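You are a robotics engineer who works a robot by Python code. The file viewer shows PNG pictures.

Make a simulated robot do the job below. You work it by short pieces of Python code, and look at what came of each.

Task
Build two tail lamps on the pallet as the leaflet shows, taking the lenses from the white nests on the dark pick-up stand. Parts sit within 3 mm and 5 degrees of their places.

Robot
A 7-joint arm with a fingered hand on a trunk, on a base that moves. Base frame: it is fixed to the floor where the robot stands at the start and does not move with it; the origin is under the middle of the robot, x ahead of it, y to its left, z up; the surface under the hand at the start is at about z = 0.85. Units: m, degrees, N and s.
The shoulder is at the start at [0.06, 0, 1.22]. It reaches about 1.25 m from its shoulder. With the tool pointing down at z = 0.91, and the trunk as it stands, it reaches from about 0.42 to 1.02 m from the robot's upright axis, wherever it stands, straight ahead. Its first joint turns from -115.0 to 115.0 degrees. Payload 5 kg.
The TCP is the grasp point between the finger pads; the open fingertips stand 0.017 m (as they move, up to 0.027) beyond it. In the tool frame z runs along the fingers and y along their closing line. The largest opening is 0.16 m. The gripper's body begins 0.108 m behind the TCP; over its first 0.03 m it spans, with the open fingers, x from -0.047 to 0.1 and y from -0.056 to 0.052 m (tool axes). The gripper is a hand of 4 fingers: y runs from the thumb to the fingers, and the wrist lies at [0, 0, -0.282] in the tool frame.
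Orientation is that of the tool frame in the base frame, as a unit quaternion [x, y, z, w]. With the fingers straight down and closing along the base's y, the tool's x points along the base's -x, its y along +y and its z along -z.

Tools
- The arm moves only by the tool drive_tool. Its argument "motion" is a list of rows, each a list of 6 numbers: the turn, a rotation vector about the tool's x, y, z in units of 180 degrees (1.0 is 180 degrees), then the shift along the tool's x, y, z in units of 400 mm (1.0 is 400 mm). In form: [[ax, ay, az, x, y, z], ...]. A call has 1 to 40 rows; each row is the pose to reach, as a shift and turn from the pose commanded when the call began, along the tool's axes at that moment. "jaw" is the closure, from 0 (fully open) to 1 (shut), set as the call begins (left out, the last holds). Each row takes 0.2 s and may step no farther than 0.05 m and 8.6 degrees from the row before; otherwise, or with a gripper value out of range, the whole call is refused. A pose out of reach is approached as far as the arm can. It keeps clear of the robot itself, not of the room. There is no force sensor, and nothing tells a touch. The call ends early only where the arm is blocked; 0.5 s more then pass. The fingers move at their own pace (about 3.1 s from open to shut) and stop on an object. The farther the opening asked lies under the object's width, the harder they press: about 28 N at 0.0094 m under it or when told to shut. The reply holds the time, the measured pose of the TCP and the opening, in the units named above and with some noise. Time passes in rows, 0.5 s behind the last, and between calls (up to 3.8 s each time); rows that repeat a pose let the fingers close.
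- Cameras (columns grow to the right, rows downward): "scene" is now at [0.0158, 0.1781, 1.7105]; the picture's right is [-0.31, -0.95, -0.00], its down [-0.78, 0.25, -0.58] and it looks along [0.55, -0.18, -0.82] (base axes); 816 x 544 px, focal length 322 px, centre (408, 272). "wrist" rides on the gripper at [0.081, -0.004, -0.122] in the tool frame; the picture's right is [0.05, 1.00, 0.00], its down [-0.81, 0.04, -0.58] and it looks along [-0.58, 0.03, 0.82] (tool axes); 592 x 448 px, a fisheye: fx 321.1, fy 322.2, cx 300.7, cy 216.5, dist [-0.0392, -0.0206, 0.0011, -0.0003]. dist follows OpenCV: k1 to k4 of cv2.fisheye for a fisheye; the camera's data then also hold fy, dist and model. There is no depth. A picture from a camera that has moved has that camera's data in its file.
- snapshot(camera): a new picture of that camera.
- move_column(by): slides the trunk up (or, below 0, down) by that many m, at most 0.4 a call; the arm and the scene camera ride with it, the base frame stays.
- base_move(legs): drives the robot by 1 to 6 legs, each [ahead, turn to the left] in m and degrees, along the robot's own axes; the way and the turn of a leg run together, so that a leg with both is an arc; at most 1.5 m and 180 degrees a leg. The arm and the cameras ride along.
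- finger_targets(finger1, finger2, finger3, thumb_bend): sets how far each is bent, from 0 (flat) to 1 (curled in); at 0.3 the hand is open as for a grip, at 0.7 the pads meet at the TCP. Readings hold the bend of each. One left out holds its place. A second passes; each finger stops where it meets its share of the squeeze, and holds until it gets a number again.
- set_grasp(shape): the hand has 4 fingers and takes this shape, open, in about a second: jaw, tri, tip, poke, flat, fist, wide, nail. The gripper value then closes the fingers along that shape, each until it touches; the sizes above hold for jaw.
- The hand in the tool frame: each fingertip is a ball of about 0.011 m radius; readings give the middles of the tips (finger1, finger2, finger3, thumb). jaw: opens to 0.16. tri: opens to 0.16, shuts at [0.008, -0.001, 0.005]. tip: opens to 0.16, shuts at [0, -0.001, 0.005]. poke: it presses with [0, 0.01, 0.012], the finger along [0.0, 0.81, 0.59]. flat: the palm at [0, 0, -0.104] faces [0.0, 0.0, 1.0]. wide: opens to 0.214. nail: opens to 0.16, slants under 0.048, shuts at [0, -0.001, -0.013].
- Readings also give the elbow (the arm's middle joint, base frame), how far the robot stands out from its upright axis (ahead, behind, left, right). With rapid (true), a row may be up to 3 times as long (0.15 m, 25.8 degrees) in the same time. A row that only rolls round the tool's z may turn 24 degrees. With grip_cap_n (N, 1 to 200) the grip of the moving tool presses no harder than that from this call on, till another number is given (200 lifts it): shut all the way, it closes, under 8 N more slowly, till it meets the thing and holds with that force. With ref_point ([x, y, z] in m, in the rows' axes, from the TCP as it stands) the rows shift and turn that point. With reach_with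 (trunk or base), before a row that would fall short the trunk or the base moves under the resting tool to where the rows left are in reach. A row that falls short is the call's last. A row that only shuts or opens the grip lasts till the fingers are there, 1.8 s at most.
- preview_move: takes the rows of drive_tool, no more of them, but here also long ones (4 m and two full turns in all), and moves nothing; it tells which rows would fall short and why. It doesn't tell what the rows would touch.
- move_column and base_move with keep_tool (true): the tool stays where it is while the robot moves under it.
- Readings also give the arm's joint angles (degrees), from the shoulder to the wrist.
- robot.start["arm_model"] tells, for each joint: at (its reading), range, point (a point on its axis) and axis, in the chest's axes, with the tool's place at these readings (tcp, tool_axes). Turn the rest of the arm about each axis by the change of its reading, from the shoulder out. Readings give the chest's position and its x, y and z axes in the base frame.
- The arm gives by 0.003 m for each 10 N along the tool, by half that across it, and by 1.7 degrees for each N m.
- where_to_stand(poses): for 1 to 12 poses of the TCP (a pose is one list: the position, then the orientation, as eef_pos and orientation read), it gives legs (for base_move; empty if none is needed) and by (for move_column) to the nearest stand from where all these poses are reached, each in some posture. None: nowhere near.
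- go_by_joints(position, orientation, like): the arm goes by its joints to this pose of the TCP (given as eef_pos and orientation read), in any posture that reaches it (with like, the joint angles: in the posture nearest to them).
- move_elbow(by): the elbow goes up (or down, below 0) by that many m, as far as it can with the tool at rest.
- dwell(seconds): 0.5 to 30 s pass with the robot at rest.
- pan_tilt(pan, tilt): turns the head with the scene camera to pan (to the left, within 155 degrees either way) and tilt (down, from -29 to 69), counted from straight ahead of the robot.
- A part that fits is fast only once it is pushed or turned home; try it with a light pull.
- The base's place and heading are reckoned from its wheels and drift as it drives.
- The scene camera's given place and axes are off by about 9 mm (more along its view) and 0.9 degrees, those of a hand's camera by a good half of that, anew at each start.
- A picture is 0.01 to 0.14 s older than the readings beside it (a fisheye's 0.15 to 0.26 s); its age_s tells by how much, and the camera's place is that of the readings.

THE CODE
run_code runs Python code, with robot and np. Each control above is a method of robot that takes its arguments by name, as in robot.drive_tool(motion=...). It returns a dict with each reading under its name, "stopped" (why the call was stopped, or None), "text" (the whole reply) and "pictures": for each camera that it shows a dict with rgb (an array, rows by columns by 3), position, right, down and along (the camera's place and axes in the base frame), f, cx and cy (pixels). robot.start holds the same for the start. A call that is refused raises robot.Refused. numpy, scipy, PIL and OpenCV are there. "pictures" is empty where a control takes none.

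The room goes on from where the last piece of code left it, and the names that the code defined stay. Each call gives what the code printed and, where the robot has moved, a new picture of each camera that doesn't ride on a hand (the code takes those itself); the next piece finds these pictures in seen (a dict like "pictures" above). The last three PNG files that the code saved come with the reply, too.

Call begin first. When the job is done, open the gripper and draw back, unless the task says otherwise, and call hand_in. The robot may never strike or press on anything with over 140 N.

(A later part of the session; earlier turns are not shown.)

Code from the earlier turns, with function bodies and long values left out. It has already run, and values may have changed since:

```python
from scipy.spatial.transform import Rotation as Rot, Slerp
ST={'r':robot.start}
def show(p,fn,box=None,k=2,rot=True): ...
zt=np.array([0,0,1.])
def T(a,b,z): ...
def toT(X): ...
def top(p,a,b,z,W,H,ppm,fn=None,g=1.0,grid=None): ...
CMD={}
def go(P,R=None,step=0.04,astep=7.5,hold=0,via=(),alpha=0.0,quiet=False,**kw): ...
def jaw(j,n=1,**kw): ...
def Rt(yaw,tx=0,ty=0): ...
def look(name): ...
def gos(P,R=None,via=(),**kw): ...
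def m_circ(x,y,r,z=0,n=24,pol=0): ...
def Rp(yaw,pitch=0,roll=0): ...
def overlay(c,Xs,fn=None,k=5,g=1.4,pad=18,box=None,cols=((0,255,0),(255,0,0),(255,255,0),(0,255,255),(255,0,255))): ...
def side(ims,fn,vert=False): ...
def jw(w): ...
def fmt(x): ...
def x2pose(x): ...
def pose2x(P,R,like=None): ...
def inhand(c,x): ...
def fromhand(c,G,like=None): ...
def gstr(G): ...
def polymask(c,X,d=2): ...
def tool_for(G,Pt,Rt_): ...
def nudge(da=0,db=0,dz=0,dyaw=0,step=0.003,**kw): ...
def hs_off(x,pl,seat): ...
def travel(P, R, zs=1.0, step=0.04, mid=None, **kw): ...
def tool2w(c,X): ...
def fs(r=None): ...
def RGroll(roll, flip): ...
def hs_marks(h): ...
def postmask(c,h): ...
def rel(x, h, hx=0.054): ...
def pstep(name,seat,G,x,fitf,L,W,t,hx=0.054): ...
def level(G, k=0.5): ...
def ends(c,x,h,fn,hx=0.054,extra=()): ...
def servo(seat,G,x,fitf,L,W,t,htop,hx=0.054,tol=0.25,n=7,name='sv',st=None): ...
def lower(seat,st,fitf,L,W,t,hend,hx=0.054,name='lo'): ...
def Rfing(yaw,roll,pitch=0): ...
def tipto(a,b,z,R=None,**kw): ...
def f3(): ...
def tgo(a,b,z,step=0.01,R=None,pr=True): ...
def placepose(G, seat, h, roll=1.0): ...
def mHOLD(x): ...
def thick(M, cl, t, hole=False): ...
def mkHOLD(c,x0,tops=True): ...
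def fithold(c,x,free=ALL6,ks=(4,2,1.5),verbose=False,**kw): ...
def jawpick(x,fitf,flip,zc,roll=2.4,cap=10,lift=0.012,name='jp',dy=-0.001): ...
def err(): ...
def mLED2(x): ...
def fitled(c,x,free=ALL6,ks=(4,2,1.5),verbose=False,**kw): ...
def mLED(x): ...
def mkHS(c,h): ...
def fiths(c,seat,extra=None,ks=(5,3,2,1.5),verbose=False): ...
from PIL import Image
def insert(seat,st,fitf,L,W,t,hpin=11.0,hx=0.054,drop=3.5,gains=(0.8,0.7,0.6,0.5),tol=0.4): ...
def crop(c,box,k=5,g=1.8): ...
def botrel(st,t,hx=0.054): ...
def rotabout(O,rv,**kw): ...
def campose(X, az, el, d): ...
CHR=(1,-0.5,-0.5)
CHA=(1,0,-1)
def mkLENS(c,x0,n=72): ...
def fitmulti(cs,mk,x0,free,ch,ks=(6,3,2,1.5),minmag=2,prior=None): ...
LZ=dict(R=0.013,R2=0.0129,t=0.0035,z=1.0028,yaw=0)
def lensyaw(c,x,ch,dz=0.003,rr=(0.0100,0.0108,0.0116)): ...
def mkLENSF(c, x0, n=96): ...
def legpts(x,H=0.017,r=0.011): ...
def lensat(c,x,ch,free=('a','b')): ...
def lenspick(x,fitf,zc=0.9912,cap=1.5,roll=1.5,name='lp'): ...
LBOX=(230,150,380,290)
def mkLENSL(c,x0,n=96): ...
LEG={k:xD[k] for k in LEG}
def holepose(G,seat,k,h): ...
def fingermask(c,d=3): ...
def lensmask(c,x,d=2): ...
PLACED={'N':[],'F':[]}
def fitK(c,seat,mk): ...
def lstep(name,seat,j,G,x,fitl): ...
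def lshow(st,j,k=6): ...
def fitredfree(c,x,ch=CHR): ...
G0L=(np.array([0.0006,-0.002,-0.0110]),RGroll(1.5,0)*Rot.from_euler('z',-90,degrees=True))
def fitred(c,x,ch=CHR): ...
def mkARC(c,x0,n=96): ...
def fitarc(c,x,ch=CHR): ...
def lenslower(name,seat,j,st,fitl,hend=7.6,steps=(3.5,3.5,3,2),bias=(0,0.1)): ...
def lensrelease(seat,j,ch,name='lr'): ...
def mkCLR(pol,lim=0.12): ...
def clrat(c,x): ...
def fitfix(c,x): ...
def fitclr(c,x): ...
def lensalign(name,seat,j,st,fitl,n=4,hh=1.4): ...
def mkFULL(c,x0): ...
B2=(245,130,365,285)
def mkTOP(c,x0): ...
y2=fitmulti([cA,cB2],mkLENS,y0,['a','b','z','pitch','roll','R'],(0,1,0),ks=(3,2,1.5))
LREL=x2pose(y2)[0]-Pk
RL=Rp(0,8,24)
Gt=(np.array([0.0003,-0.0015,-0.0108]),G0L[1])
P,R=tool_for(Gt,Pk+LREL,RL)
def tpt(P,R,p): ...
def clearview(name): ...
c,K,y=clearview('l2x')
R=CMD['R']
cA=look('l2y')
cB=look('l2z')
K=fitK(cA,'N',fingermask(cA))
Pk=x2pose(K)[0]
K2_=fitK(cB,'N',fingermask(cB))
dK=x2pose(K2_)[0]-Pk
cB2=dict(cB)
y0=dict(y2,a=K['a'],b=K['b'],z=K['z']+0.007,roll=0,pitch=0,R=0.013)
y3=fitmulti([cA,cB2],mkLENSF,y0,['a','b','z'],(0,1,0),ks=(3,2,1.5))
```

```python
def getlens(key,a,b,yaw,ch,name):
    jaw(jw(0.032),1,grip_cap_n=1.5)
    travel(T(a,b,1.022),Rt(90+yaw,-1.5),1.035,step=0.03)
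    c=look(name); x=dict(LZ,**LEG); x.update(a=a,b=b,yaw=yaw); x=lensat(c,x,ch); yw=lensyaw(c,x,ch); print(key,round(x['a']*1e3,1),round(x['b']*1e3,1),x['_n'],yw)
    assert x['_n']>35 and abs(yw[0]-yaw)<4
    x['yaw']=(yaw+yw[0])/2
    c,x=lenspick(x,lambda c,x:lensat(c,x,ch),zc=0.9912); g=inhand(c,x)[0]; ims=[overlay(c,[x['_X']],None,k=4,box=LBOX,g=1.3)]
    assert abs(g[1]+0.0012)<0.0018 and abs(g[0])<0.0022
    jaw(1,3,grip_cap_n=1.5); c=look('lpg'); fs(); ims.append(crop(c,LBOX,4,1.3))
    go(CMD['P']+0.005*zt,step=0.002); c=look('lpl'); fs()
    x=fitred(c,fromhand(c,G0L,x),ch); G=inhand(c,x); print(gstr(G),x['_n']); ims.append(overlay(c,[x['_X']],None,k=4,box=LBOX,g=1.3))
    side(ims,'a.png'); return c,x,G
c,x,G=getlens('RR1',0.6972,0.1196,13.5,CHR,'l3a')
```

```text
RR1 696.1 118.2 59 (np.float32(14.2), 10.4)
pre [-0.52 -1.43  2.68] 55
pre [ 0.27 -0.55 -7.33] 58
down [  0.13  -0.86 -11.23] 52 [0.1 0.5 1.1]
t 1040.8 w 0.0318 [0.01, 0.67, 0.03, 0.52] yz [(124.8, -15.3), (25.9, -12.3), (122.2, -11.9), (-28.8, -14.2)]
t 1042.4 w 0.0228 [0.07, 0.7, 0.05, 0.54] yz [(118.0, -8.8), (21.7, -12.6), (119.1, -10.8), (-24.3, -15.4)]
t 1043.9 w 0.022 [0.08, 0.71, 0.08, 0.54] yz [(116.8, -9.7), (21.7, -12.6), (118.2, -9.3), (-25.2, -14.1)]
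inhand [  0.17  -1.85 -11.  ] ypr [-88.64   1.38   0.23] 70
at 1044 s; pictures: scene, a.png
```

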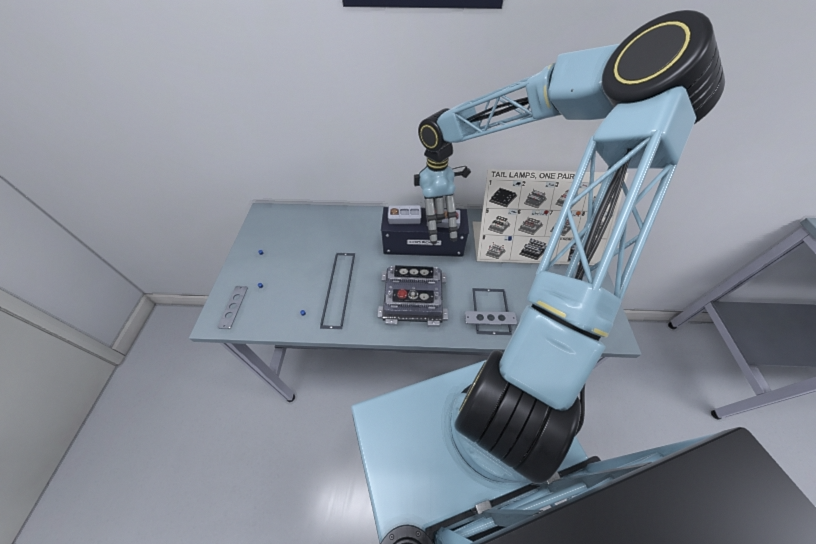

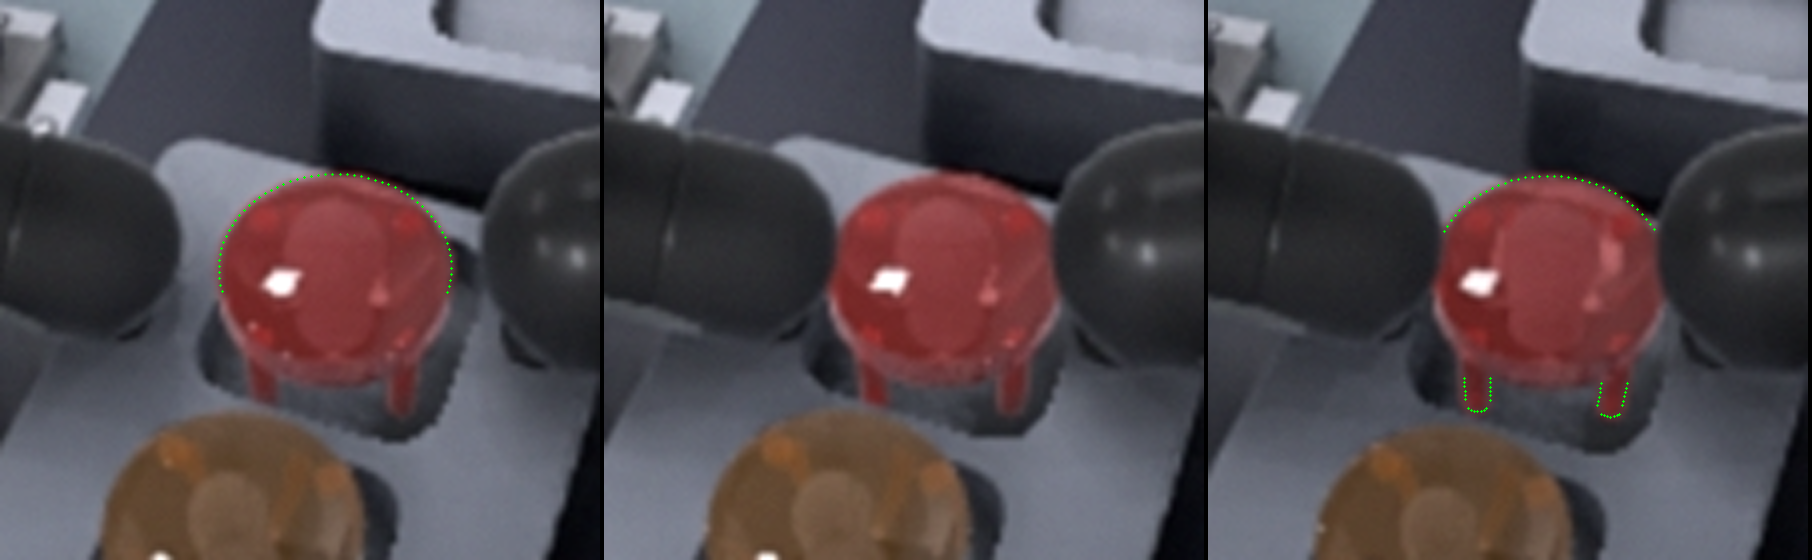

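```python
def lensover(name,seat,j,G,x,ch,level=0.6,bias=(0.1,0.1)):
    go(CMD['P']+0.02*zt,step=0.004)
    Gm=(G[0],Slerp([0,1],Rot.from_quat([G0L[1].as_quat(),G[1].as_quat()]))(level))
    P,R=holepose(Gm,seat,j,0.026); travel(P,R,1.03,step=0.015)
    fl=lambda c,x:fitred(c,x,ch); S=[]; st=None
    for hh in (None,4.0,2.0,1.5,1.5):
        if st is not None:
            m=np.mean(S[-4:],0)+toT(CMD['P'])*1000   # where the tips are, on average, for this command
            if hh==1.5 and len(S)==4 and np.abs(m[:2]-bias).max()<0.2: break
            nudge(bias[0]-m[0],bias[1]-m[1],hh-m[2]); G,x=st[1],st[2]
        st=lstep(name,seat,j,G,x,fl); S.append(st[4][1]-toT(CMD['P'])*1000)
    print('mean',(np.mean(S[-4:],0)+toT(CMD['P'])*1000).round(2)); return st,S
def lensin(name,seat,j,st,S,ch,hend=8.3,bias=(0.1,0.1)):
    G0=st[1]; S=list(S)
    for hh in (-1.2,-3.2,-6,hend-17):
        m=np.mean(S[-5:],0)+toT(CMD['P'])*1000
        nudge(bias[0]-m[0],bias[1]-m[1],hh-m[2],step=0.0015)
        st=lstep(name,seat,j,G0,st[2],lambda c,x:fitarc(c,x,ch)); S.append(st[4][1]-toT(CMD['P'])*1000)
        if np.linalg.norm(st[1][0]-G0[0])>0.00055: print('GUARD'); return st,S,False
    print(err()); return st,S,True
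st,S=lensover('l3','N',-1,G,x,CHR)
Image.fromarray(lshow(st,-1)).save('a.png'); overlay(st[0],[st[3]['_X']],'b.png',k=3,g=2)
```

```text
top [-1.06 -0.3  27.13] tips [-1.17 -0.31 10.14] ypr [ 0.   0.4 -0. ] hand [  0.26  -1.51 -11.  ] 70 132 w 0.0219 K [436.5 174.3 925.7  90. ]
top [ 0.56 -0.16 21.87] tips [ 0.58 -0.26  4.87] ypr [-0.2 -0.1 -0.3] hand [  0.21  -1.6  -11.  ] 71 120 w 0.0219 K [436.4 174.6 925.5  90. ]
top [ 1.71 -0.02 18.56] tips [ 1.54 -0.27  1.56] ypr [-0.   0.6 -0.9] hand [  0.12  -1.72 -11.  ] 75 125 w 0.0219 K [435.7 174.9 925.8  90. ]
top [ 1.09  0.23 18.42] tips [ 0.94 -0.52  1.43] ypr [ 0.1  0.5 -2.5] hand [ -0.16  -1.68 -11.01] 72 129 w 0.0219 K [435.8 174.9 925.7  90. ]
top [ 1.05 -0.06 18.41] tips [ 1.05 -0.27  1.41] ypr [-0.5 -0.  -0.7] hand [  0.15  -1.58 -11.  ] 74 121 w 0.0219 K [435.7 175.  925.7  90. ]
mean [ 0.57 -0.11  1.55]
at 1055 s; pictures: scene, a.png, b.png
```

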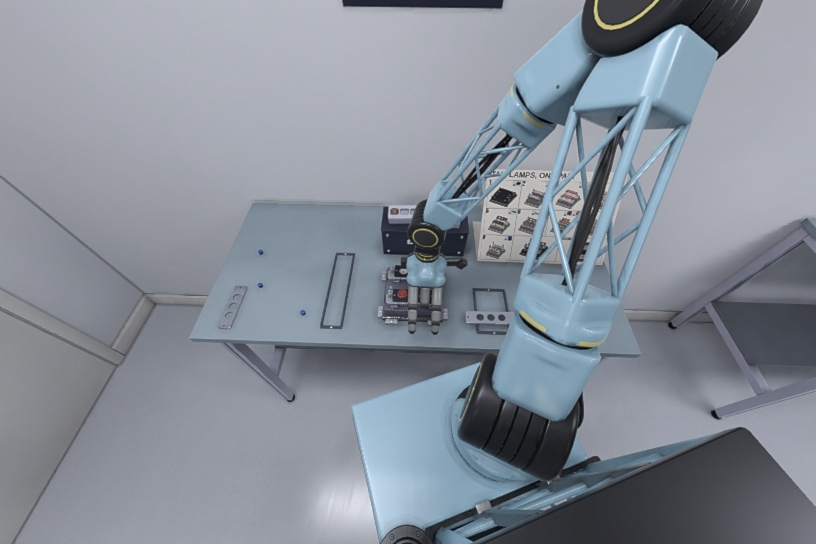

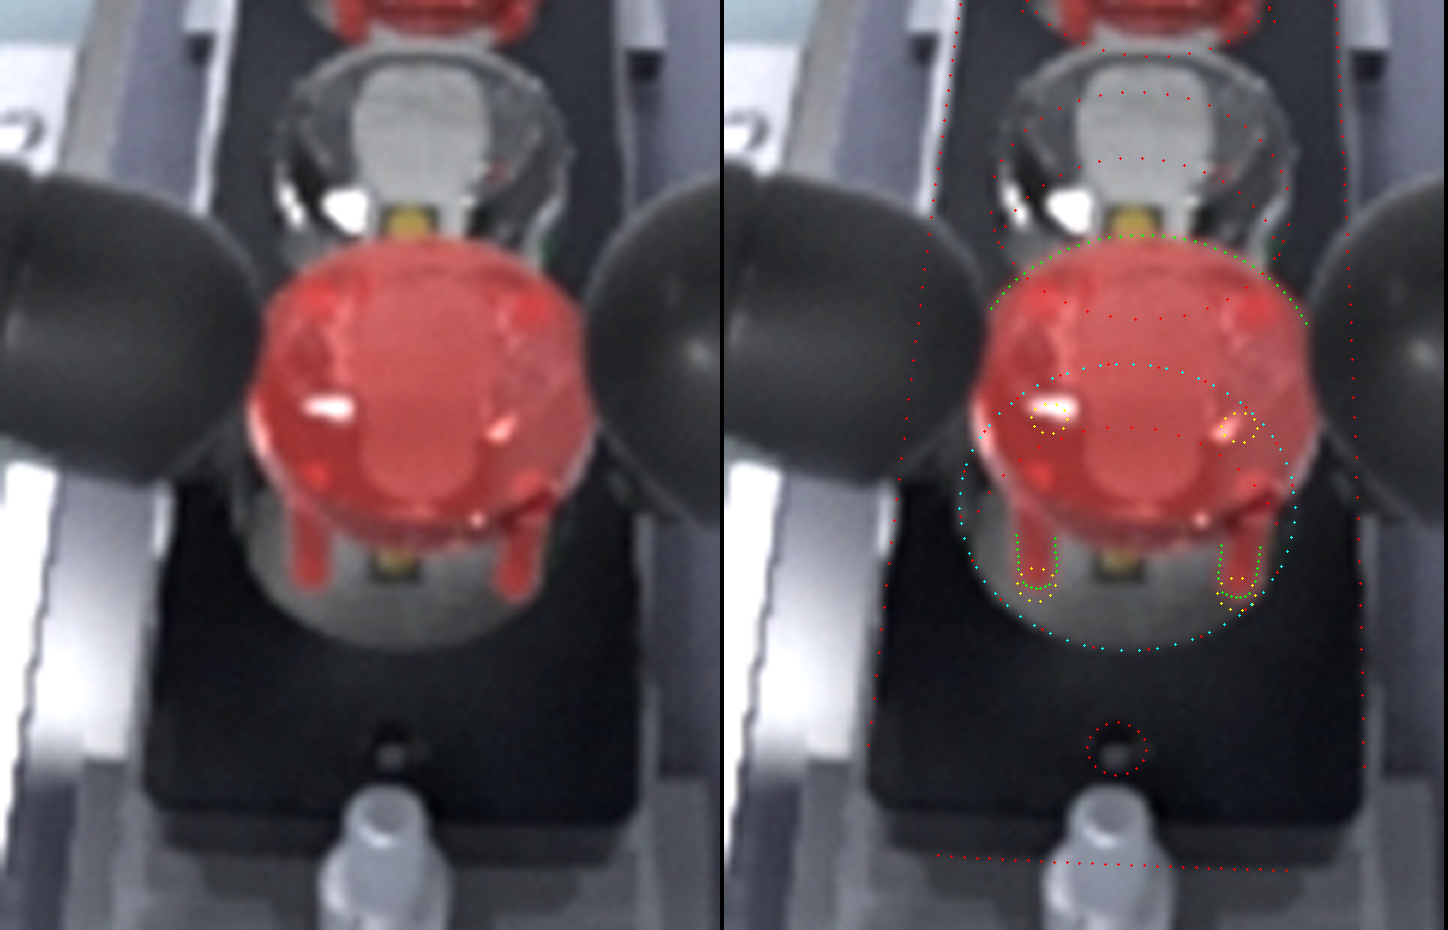

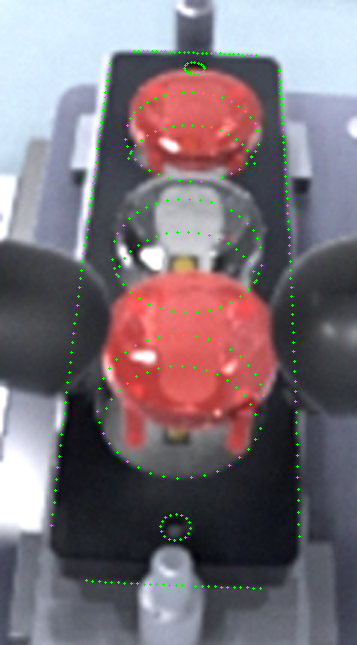

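```python
def lensfine(name,seat,j,st,ch,bias=(0.1,0.1),hh=1.2,tol=0.33,n=5):
    for i in range(n):
        m=st[4][1]; e=m[:2]-bias
        if np.abs(e).max()<tol: break
        nudge(-0.8*e[0],-0.8*e[1],0.5*(hh-m[2])); st=lstep(name,seat,j,st[1],st[2],lambda c,x:fitred(c,x,ch))
    return st
def lensin(name,seat,j,st,ch,hend=8.3,bias=(0.1,0.1)):
    G0=st[1]
    for hh in (-1.3,-3.3,-6,hend-17):
        m=st[4][1]; e=m[:2]-bias
        nudge(-0.5*e[0],-0.5*e[1],hh-m[2],step=0.0015)
        st=lstep(name,seat,j,G0,st[2],lambda c,x:fitarc(c,x,ch))
        if np.linalg.norm(st[1][0]-G0[0])>0.00055: print('GUARD'); return st,False
    print(err()); return st,True
st=lensfine('l3','N',-1,st,CHR); ok=False
if np.abs(st[4][1,:2]).max()<0.5: st,ok=lensin('l3','N',-1,st,CHR)
i0=lshow(st,-1,5)
if ok:
    c,x,k=lensrelease('N',-1,CHR); i0=side([i0,overlay(c,[x['_X']],None,k=4,box=(225,100,385,285),g=1.6)],None)
Image.fromarray(i0).save('a.png')
```

```text
top [ 0.3   0.08 18.47] tips [ 0.2  -0.56  1.48] ypr [ 0.1  0.4 -2.1] hand [ -0.1   -1.65 -11.01] 74 128 w 0.0219 K [435.3 175.4 925.2  90. ]
top [-0.63  0.91 18.02] tips [-0.81  0.75  1.02] ypr [ 0.5  0.6 -0.5] hand [  0.18  -1.69 -11.  ] 69 135 w 0.0219 K [436.5 175.4 925.9  89.9]
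top [ 0.39  1.07 17.83] tips [0.24 0.82 0.84] ypr [-0.1  0.5 -0.8] hand [  0.12  -1.69 -11.  ] 74 129 w 0.0219 K [436.1 174.6 926.1  89.9]
top [ 0.57  0.15 18.93] tips [ 0.38 -0.24  1.93] ypr [-0.1  0.7 -1.3] hand [  0.02  -1.69 -11.  ] 71 117 w 0.0219 K [435.8 174.5 925.   89.9]
top [ 0.5   0.05 18.89] tips [ 0.43 -0.26  1.89] ypr [ 0.   0.2 -1. ] hand [  0.1   -1.62 -11.  ] 71 118 w 0.0219 K [435.7 174.7 924.8  89.9]
top [-0.56  0.24 14.81] tips [-0.62 -0.02 -2.19] ypr [ 0.   0.2 -0.9] hand [  0.13  -1.63 -11.  ] 35 128 w 0.0219 K [436.2 174.9 925.5  90. ]
top [ 0.46  0.24 13.92] tips [ 0.43 -0.05 -3.08] ypr [-0.   0.1 -1. ] hand [  0.14  -1.59 -11.  ] 35 127 w 0.0219 K [435.8 174.4 925.8  89.9]
top [-1.000e-02  2.200e-01  1.101e+01] tips [-0.03 -0.07 -5.98] ypr [-0.   0.1 -1. ] hand [  0.07  -1.61 -11.  ] 35 116 w 0.0219 K [436.1 175.1 925.   89.9]
top [0.17 1.12 8.58] tips [ 0.13  0.84 -8.42] ypr [-0.   0.1 -1. ] hand [  0.08  -1.65 -11.  ] 35 116 w 0.0219 K [436.1 174.7 924.8  89.9]
[1.3 0.4 1.1]
seat offset (top assumed +7) [-0.15  0.8 ] 56 yaw (np.float32(1.1), 10.7)
at 1068 s; pictures: scene, a.png
```

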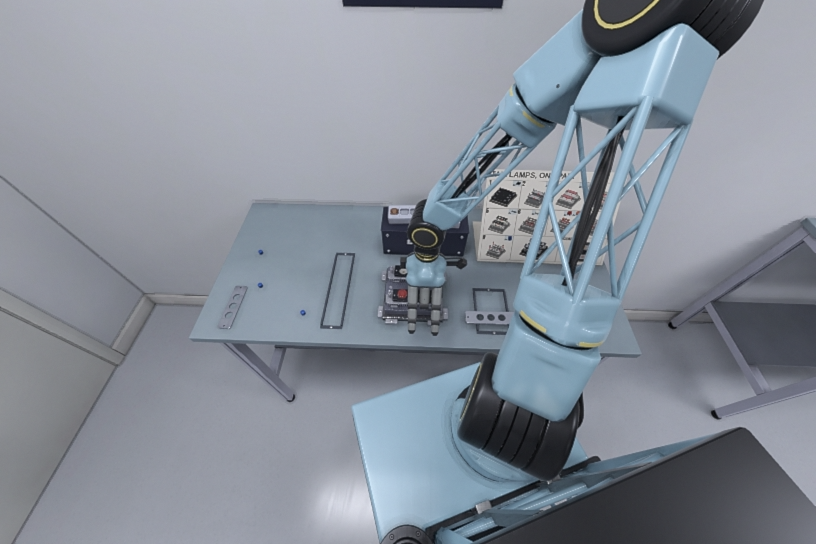

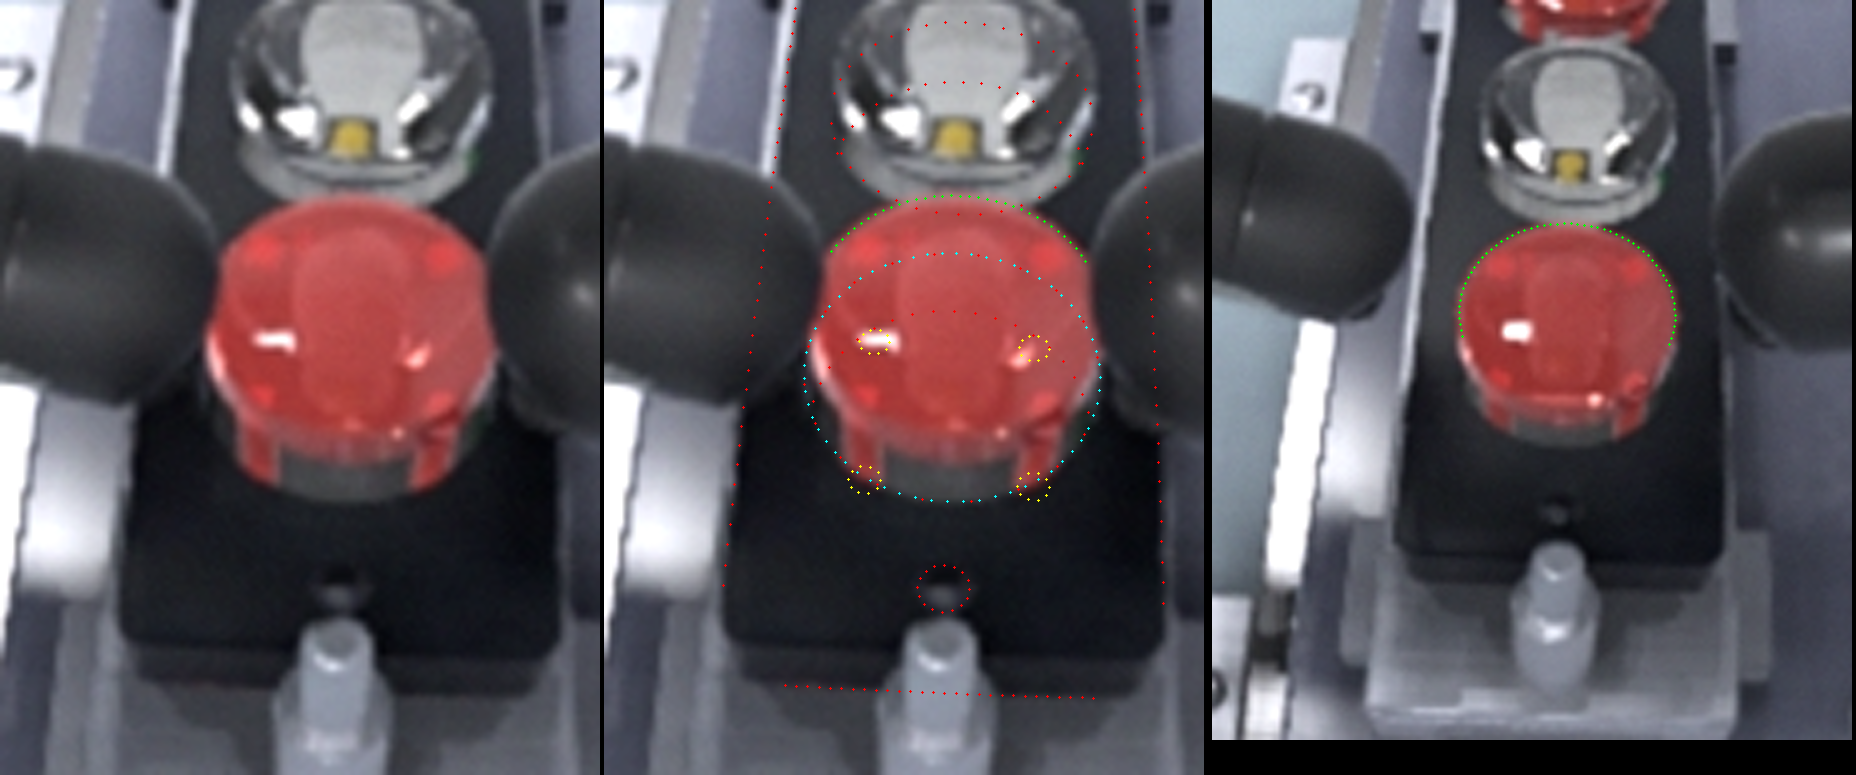

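```python
c,x,G=getlens('LA',0.7029,0.2439,6.5,CHA,'l4a')
```

```text
LA 702.2 244.4 56 (np.float32(6.0), 10.2)
pre [ 0.21 -1.57  1.7 ] 58
pre [ 0.49  0.32 -8.1 ] 54
down [  0.88  -1.63 -12.99] 55 [ 0.4 -0.2  2.5]
t 1076.7 w 0.0322 [0.02, 0.67, 0.05, 0.52] yz [(122.7, -12.1), (27.1, -12.3), (119.1, -10.3), (-28.7, -13.9)]
t 1078.7 w 0.0227 [0.08, 0.7, 0.08, 0.54] yz [(115.1, -7.0), (20.2, -11.4), (118.2, -9.6), (-25.1, -15.8)]
t 1080.2 w 0.0222 [0.08, 0.7, 0.08, 0.54] yz [(115.1, -7.0), (20.2, -11.4), (118.2, -9.6), (-24.5, -14.3)]
inhand [ -1.29  -1.48 -11.  ] ypr [-91.41  -0.63  -0.99] 71
at 1080 s; pictures: scene, a.png
```

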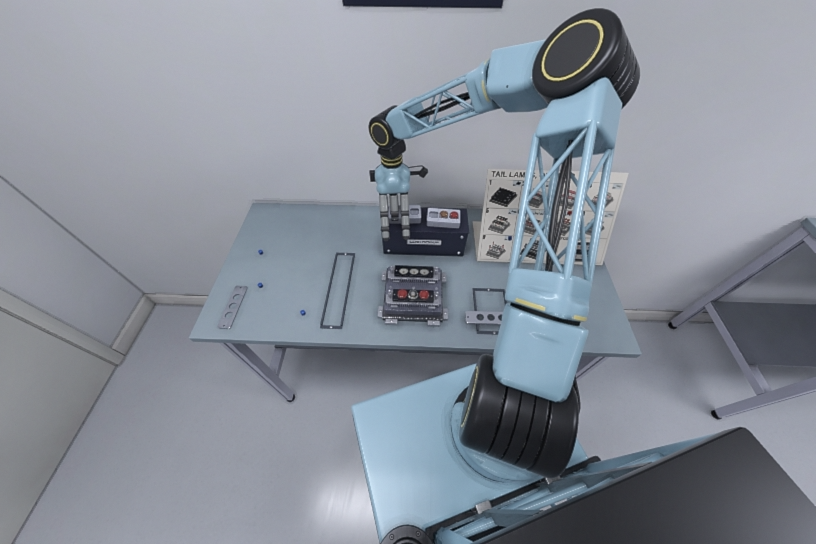

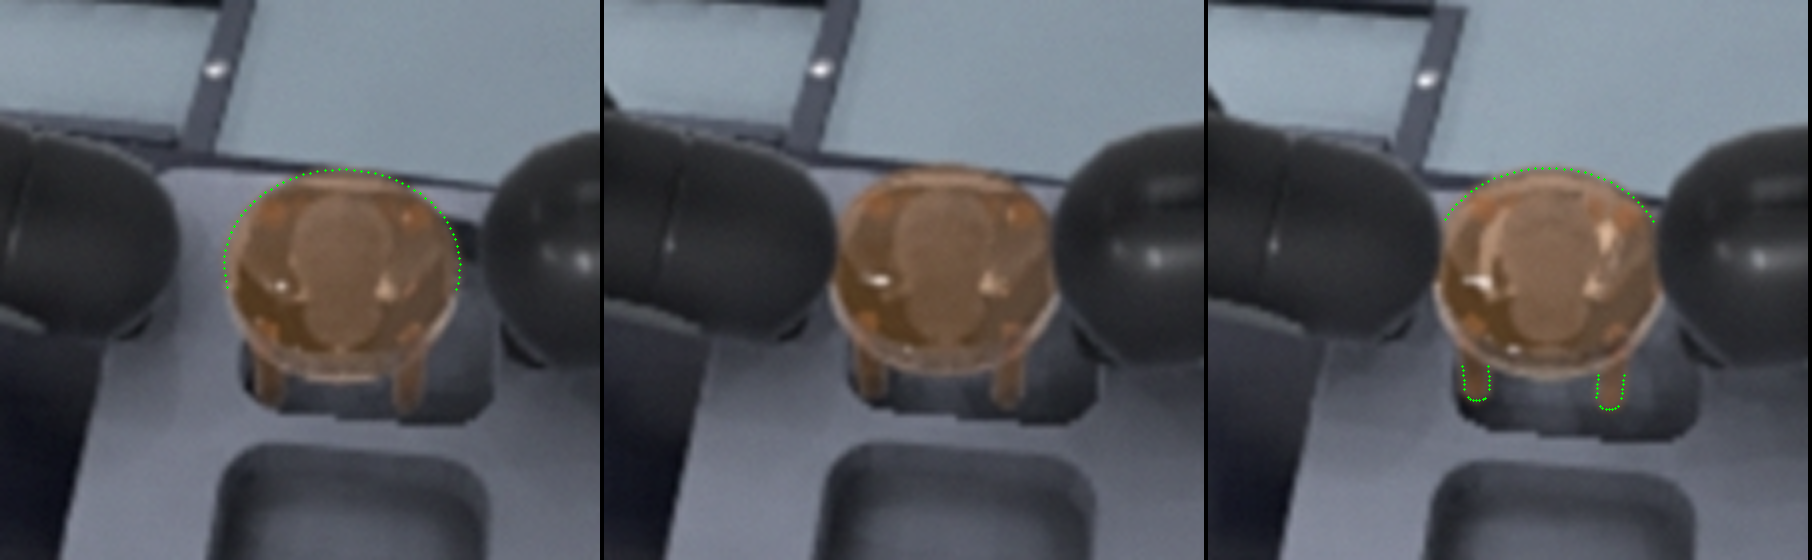

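```python
G0L=(np.array([0.0,-0.002,-0.0115]),G0L[1]); G=(np.array([-0.0009,-0.0015,-0.0115]),G[1])
def lensover(name,seat,j,G,x,ch,level=0.3,bias=(0.1,0.1)):
    go(CMD['P']+0.02*zt,step=0.004)
    Gm=(G[0],Slerp([0,1],Rot.from_quat([G0L[1].as_quat(),G[1].as_quat()]))(level))
    P,R=holepose(Gm,seat,j,0.026); travel(P,R,1.03,step=0.015)
    fl=lambda c,x:fitred(c,x,ch); st=lstep(name,seat,j,G,x,fl)
    for hh,g in ((3.5,0.8),(1.5,0.7)):
        m=st[4][1]; nudge(g*(bias[0]-m[0]),g*(bias[1]-m[1]),hh-m[2]); st=lstep(name,seat,j,st[1],st[2],fl)
    return lensfine(name,seat,j,st,ch,n=4,tol=0.36)
st=lensover('l4','F',1,G,x,CHA)
c=st[0]; print([toT(c['toolP']+c['toolR'].apply(f)).round(4) for f in ST['r']['fingertips']])
Image.fromarray(lshow(st,1)).save('a.png'); show(c,'b.png')
```

```text
top [ 0.12 -0.54 26.52] tips [-0.31  0.45  9.55] ypr [-1.1  1.5  3.3] hand [ -0.44  -1.55 -11.48] 72 171 w 0.0222 K [524.5 174.7 926.5  89.6]
top [-0.03 -0.16 20.54] tips [-0.21 -0.39  3.55] ypr [-1.5  0.6 -0.8] hand [ -1.26  -1.48 -11.48] 75 152 w 0.0222 K [523.9 174.3 926.1  89.5]
top [ 1.32 -0.05 18.67] tips [ 1.06 -0.27  1.68] ypr [-1.4  0.9 -0.8] hand [ -1.26  -1.55 -11.48] 77 172 w 0.0222 K [523.8 174.4 925.7  89.5]
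top [ 0.13  0.66 18.49] tips [0.1  0.72 1.49] ypr [-2.1  0.1  0.2] hand [ -1.11  -1.42 -11.48] 73 165 w 0.0222 K [524.  174.  926.3  89.4]
top [ 0.73  0.75 18.39] tips [ 0.1  -0.82  1.48] ypr [-0.8  2.1 -5.3] hand [ -2.16  -1.91 -11.48] 64 166 w 0.0222 K [524.1 174.8 926.7  89.6]
top [ 0.4   0.78 18.13] tips [0.21 0.79 1.13] ypr [-1.9  0.7  0. ] hand [ -1.12  -1.55 -11.48] 77 147 w 0.0222 K [523.7 174.7 925.5  89.5]
top [-0.41 -0.1  18.02] tips [-0.73 -0.46  1.03] ypr [-1.5  1.  -1.2] hand [ -1.35  -1.65 -11.48] 76 166 w 0.0222 K [524.7 175.2 926.   89.5]
[array([0.4081, 0.1741, 0.9413]), array([0.5027, 0.2061, 0.9448]), array([0.4044, 0.2345, 0.9445]), array([0.5475, 0.2065, 0.9464])]
at 1093 s; pictures: scene, a.png, b.png
```

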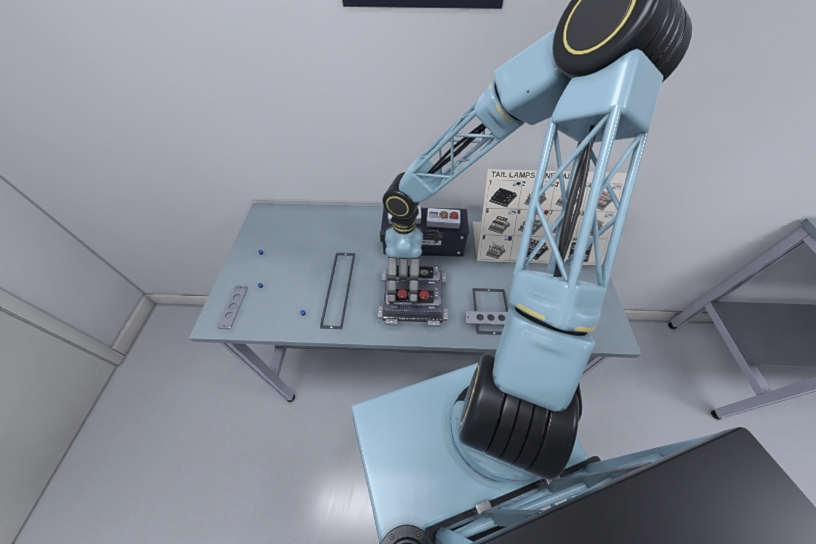

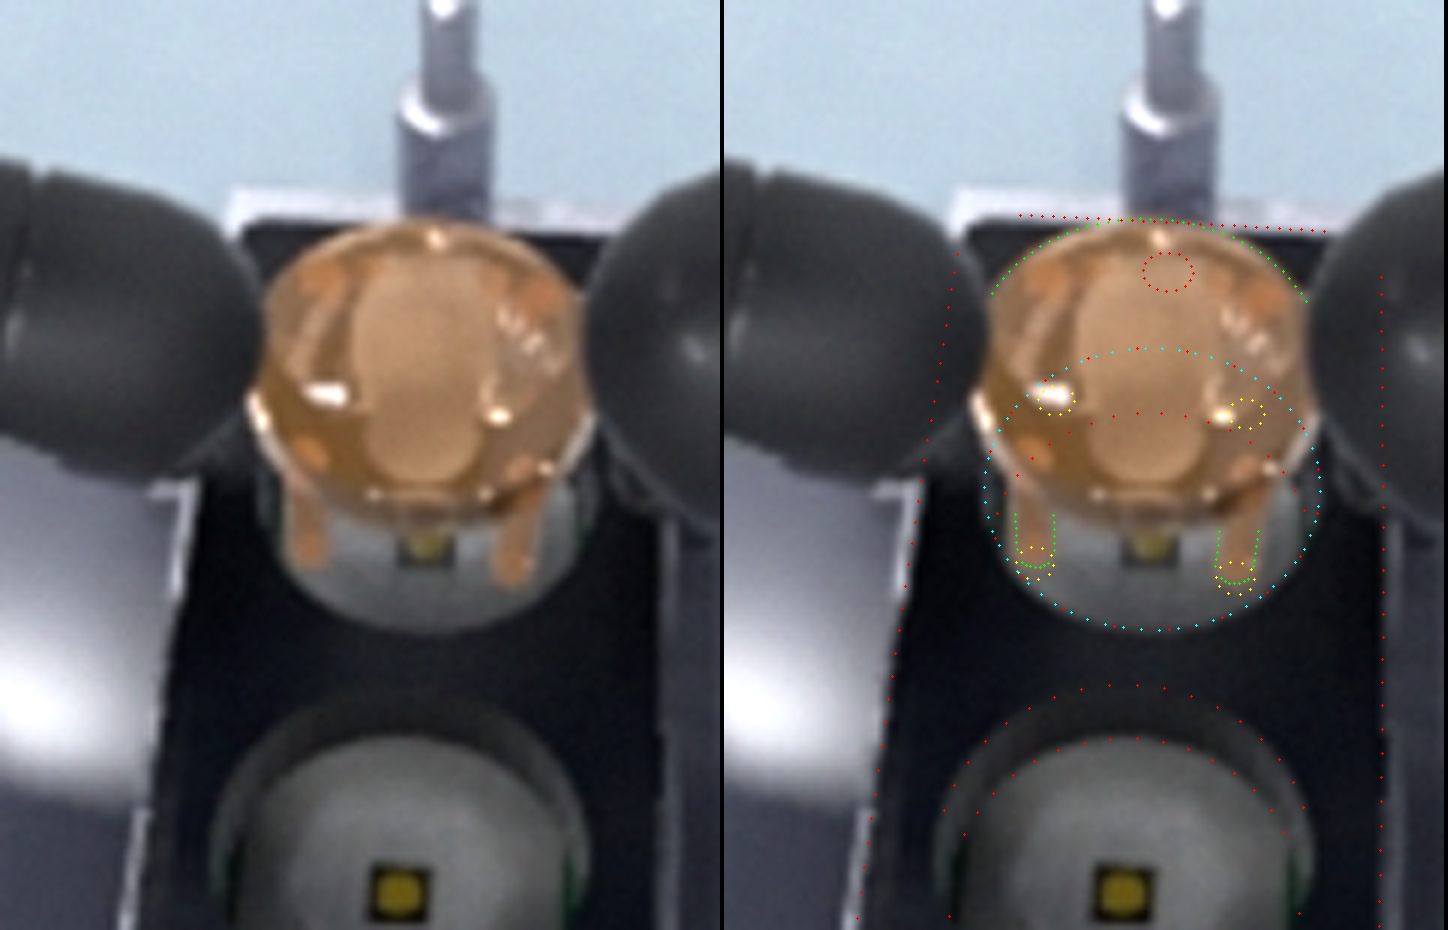

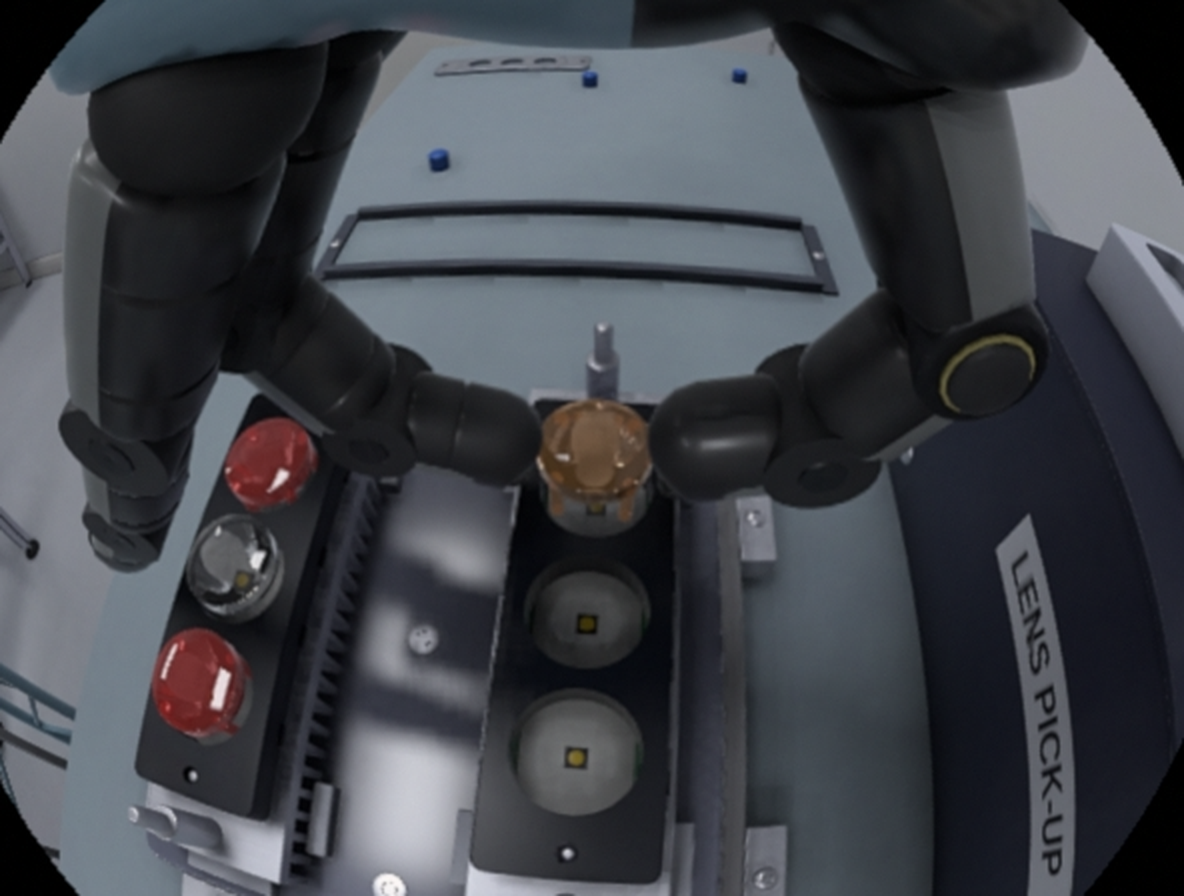

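```python
def lensfine2(name,seat,j,st,ch,bias=(0.1,0.1),hh=1.2,tol=0.33,n=6):
    for i in range(n):
        m=st[4][1]; e=m[:2]-bias
        if np.abs(e).max()<tol: break
        g=0.7; nudge(-g*e[0],-g*e[1],0.5*(hh-m[2])); st=lstep(name,seat,j,st[1],st[2],lambda c,x:fitarc(c,x,ch))
    return st
def lensin(name,seat,j,st,ch,hend=8.3,bias=(0.1,0.1)):
    G0=st[1]
    for hh in [-1.3,-3.3]+([-6] if hend<10 else [])+[hend-17]:
        m=st[4][1]; e=m[:2]-bias
        nudge(-0.5*e[0],-0.5*e[1],hh-m[2],step=0.0015)
        st=lstep(name,seat,j,G0,st[2],lambda c,x:fitarc(c,x,ch))
        if np.linalg.norm(st[1][0]-G0[0])>0.00055: print('GUARD'); return st,False
    print(err()); return st,True
def lensrelease(seat,j,ch,name='lr'):
    jaw(jw(0.032),3); go(CMD['P']+0.012*zt,step=0.004); PLACED[seat].append(j)
    c=look(name); k=fitK(c,seat,fingermask(c)); Pk,Rk=x2pose(k); hole=toT(Pk+Rk.apply([0.032*j,0,0]))
    x=dict(LZ,**LEG); x.update(a=hole[0],b=hole[1],z=hole[2]+0.007,yaw=0,pitch=0,roll=0,R=0.013)
    x=fitmulti([c],mkLENSF,x,['a','b'],ch,ks=(4,2,1.5)); print('seat offset (top assumed +7)',((np.array([x['a'],x['b']])-hole[:2])*1000).round(2),x['_n'],'yaw',lensyaw(c,x,ch))
    return c,x,k
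def lensfinish(name,seat,j,st,ch,hend):
    st=lensfine2(name,seat,j,st,ch); ok=False
    if np.abs(st[4][1,:2]-0.1).max()<0.45: st,ok=lensin(name,seat,j,st,ch,hend)
    i0=lshow(st,j,5)
    if ok:
        c,x,k=lensrelease(seat,j,ch); i0=side([i0,overlay(c,[x['_X']],None,k=4,box=(225,100,385,285),g=1.6)],None)
    Image.fromarray(i0).save('a.png'); return st,ok
x=dict(st[2],roll=-0.7,pitch=0.8); x=fitarc(st[0],x,CHA); st=lstep('l4','F',1,inhand(st[0],x),x,lambda c,x:fitarc(c,x,CHA))
st,ok=lensfinish('l4','F',1,st,CHA,11.3)
```

```text
top [-0.47 -0.15 18.  ] tips [-0.71 -0.35  1.01] ypr [-1.5  0.8 -0.7] hand [ -1.24  -1.57 -11.48] 33 166 w 0.0222 K [524.7 175.1 926.   89.5]
top [ 0.7  -0.07 17.98] tips [ 0.45 -0.27  0.98] ypr [-1.5  0.8 -0.7] hand [ -1.29  -1.54 -11.48] 33 173 w 0.0222 K [524.2 175.2 925.9  89.5]
top [ 0.74 -0.05 18.  ] tips [ 0.49 -0.25  1.  ] ypr [-1.5  0.8 -0.7] hand [ -1.33  -1.6  -11.48] 34 174 w 0.0222 K [524.2 175.4 925.9  89.6]
top [ 0.7  -0.13 18.01] tips [ 0.46 -0.33  1.01] ypr [-1.5  0.8 -0.7] hand [ -1.24  -1.55 -11.48] 35 173 w 0.0222 K [524.  175.5 926.   89.5]
top [-0.43  0.83 17.76] tips [-0.68  0.64  0.76] ypr [-1.6  0.8 -0.7] hand [ -1.22  -1.53 -11.48] 35 155 w 0.0222 K [524.4 174.9 927.1  89.3]
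top [ 0.74 -0.08 18.67] tips [ 0.49 -0.29  1.68] ypr [-1.4  0.8 -0.7] hand [ -1.25  -1.55 -11.48] 34 168 w 0.0222 K [524.3 175.2 926.1  89.5]
top [-0.11 -0.1  18.64] tips [-0.36 -0.3   1.64] ypr [-1.6  0.8 -0.7] hand [ -1.28  -1.48 -11.48] 35 169 w 0.0222 K [524.5 175.5 925.2  89.5]
at 1099 s; pictures: scene, a.png
```

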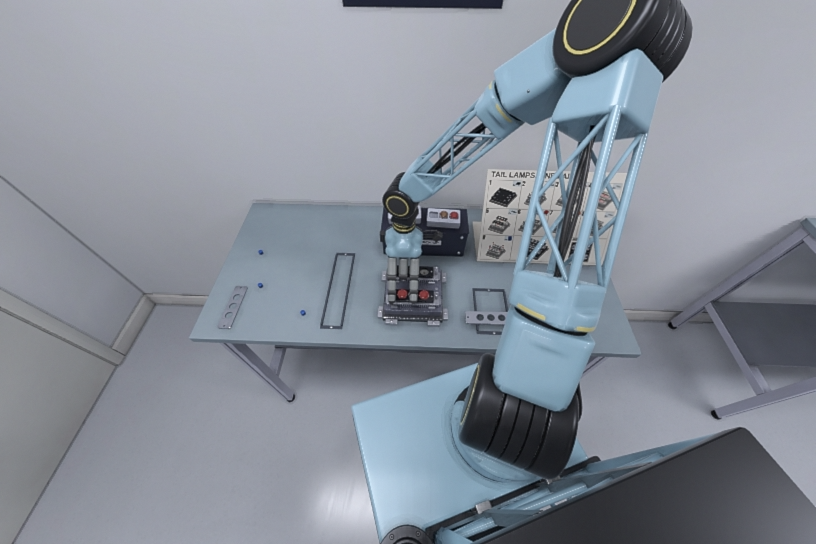

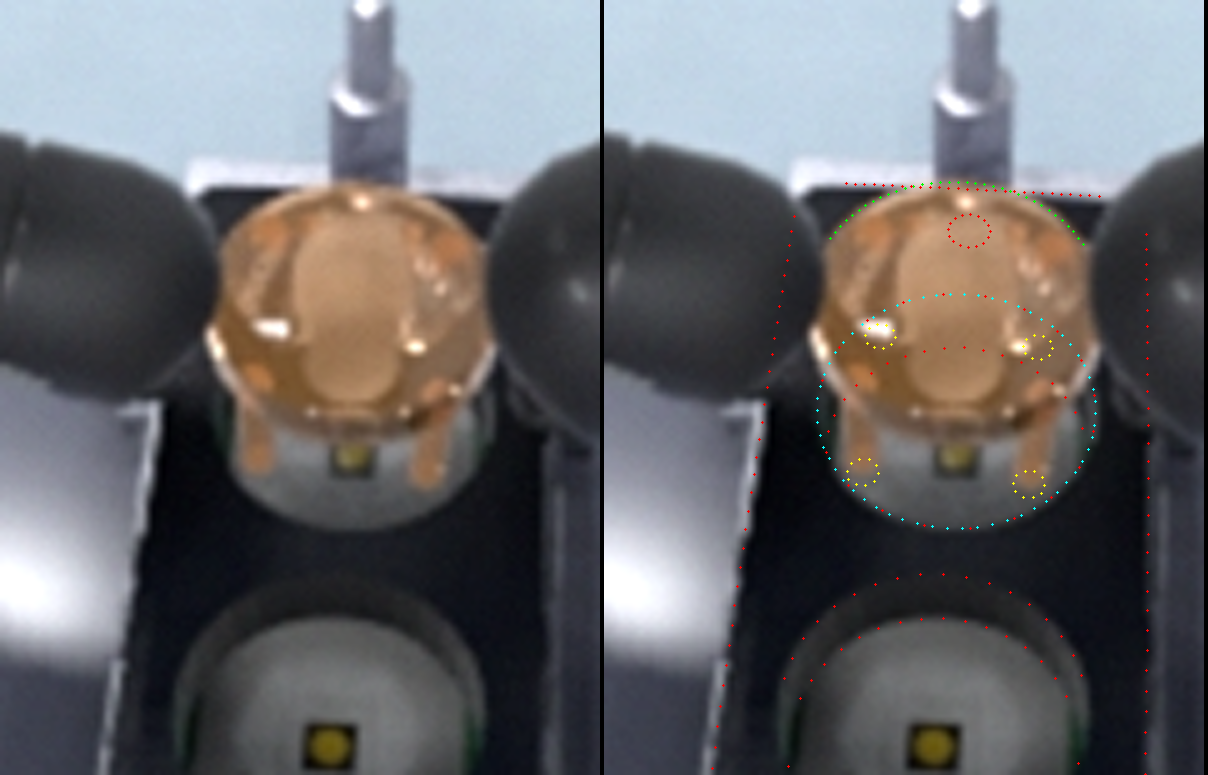

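```python
def lensfinish(name,seat,j,st,ch,hend,n=2):
    st=lensfine2(name,seat,j,st,ch,tol=0.5,n=n); ok=False
    if np.abs(st[4][1,:2]-0.1).max()<0.7: st,ok=lensin(name,seat,j,st,ch,hend)
    i0=lshow(st,j,5)
    if ok:
        c,x,k=lensrelease(seat,j,ch); i0=side([i0,overlay(c,[x['_X']],None,k=4,box=(225,100,385,285),g=1.6)],None)
    Image.fromarray(i0).save('a.png'); return st,ok
st,ok=lensfinish('l4','F',1,st,CHA,11.3)
```

```text
top [ 0.1   0.74 15.8 ] tips [-0.14  0.57 -1.19] ypr [-1.5  0.8 -0.6] hand [ -1.38  -1.6  -11.48] 34 167 w 0.0222 K [524.6 174.9 925.5  89.5]
top [ 0.17  0.78 14.13] tips [-0.06  0.56 -2.87] ypr [-1.5  0.8 -0.8] hand [ -1.41  -1.64 -11.48] 32 173 w 0.0222 K [524.6 174.6 925.5  89.6]
top [ 0.35  0.55 11.24] tips [ 0.1   0.36 -5.75] ypr [-1.4  0.8 -0.6] hand [ -1.39  -1.62 -11.48] 32 175 w 0.0222 K [524.5 174.6 926.1  89.5]
[-0.4 -0.4  0.7]
seat offset (top assumed +7) [-1.03 -0.02] 57 yaw (np.float32(-2.5), 8.5)
at 1106 s; pictures: scene, a.png
```

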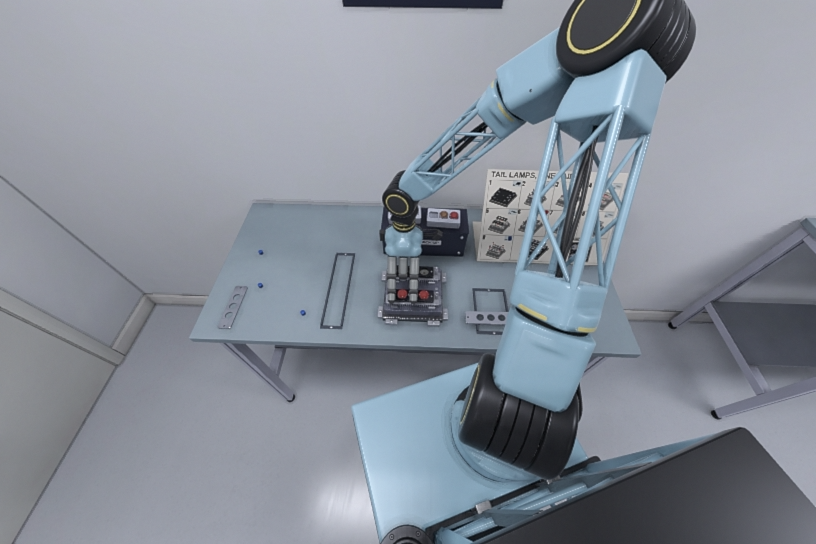

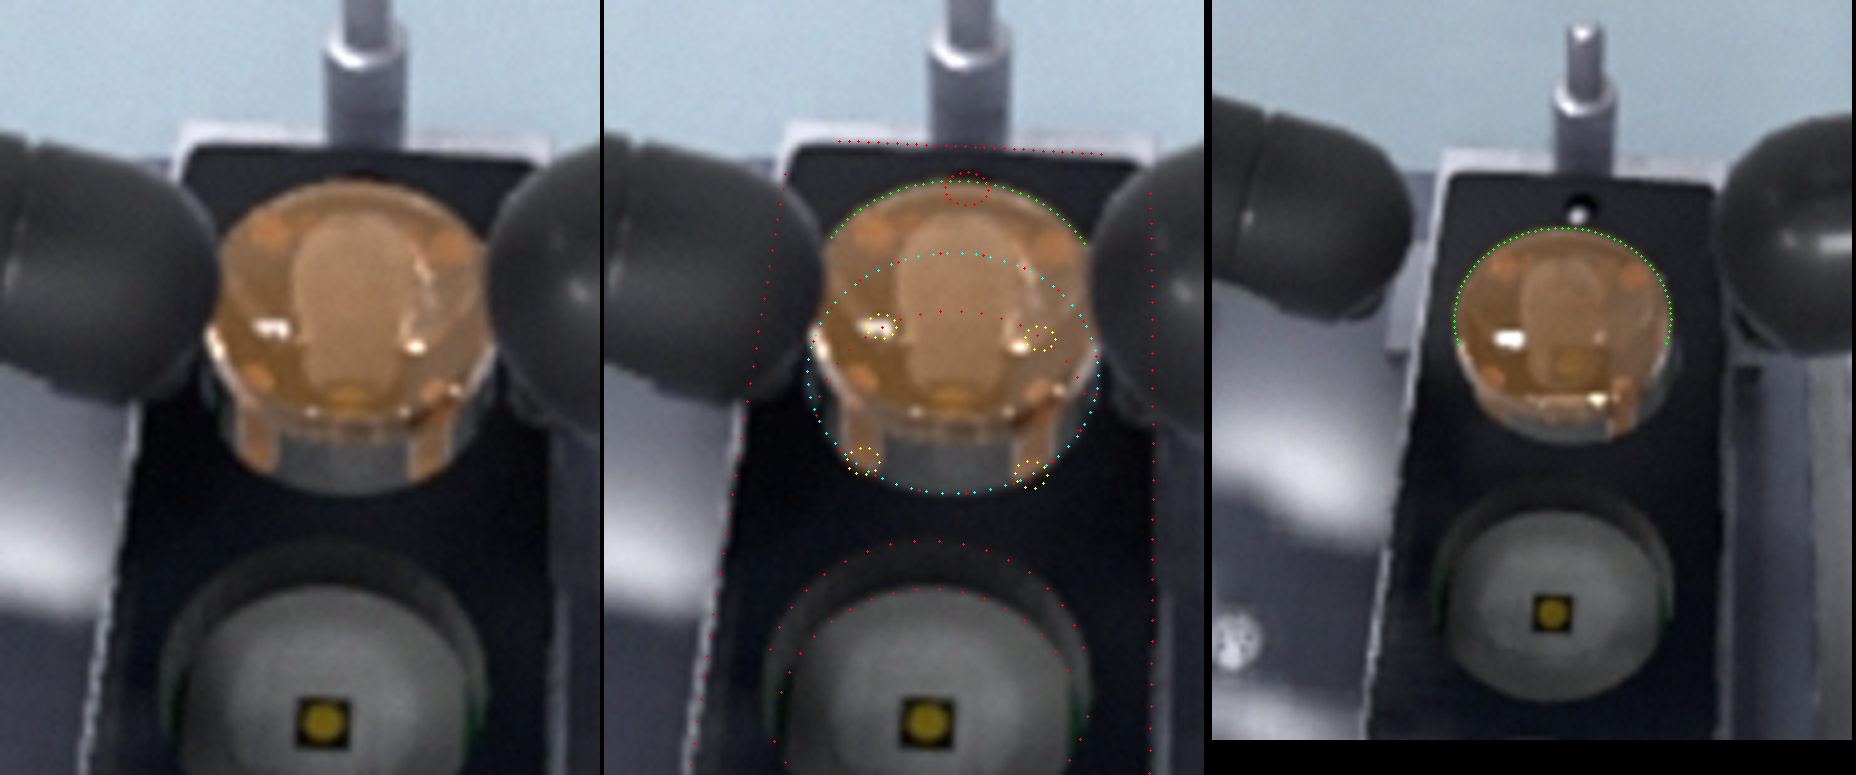

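```python
G0L=(np.array([0.0,-0.002,-0.0112]),G0L[1])
c,x,G=getlens('RR2',0.6938,0.0530,-3.2,CHR,'l5a')
```

```text
RR2 693.1 52.9 57 (np.float32(-3.7), 10.8)
pre [ 0.41 -1.59  2.78] 57
pre [ 0.25 -0.71 -7.02] 56
down [ -1.02  -0.74 -10.36] 49 [ 0.7 -0.6  2.6]
t 1114.0 w 0.0322 [0.03, 0.67, 0.02, 0.52] yz [(122.1, -12.2), (26.0, -12.0), (122.3, -12.7), (-27.7, -14.1)]
t 1115.9 w 0.0221 [0.07, 0.71, 0.06, 0.54] yz [(118.4, -7.9), (20.1, -12.4), (117.8, -7.8), (-24.8, -14.4)]
t 1117.3 w 0.0216 [0.07, 0.71, 0.06, 0.54] yz [(118.4, -7.9), (20.1, -12.4), (117.8, -7.8), (-24.7, -13.8)]
inhand [ -0.11  -1.89 -11.2 ] ypr [-90.11  -0.28   1.37] 74
at 1117 s; pictures: scene, a.png
```

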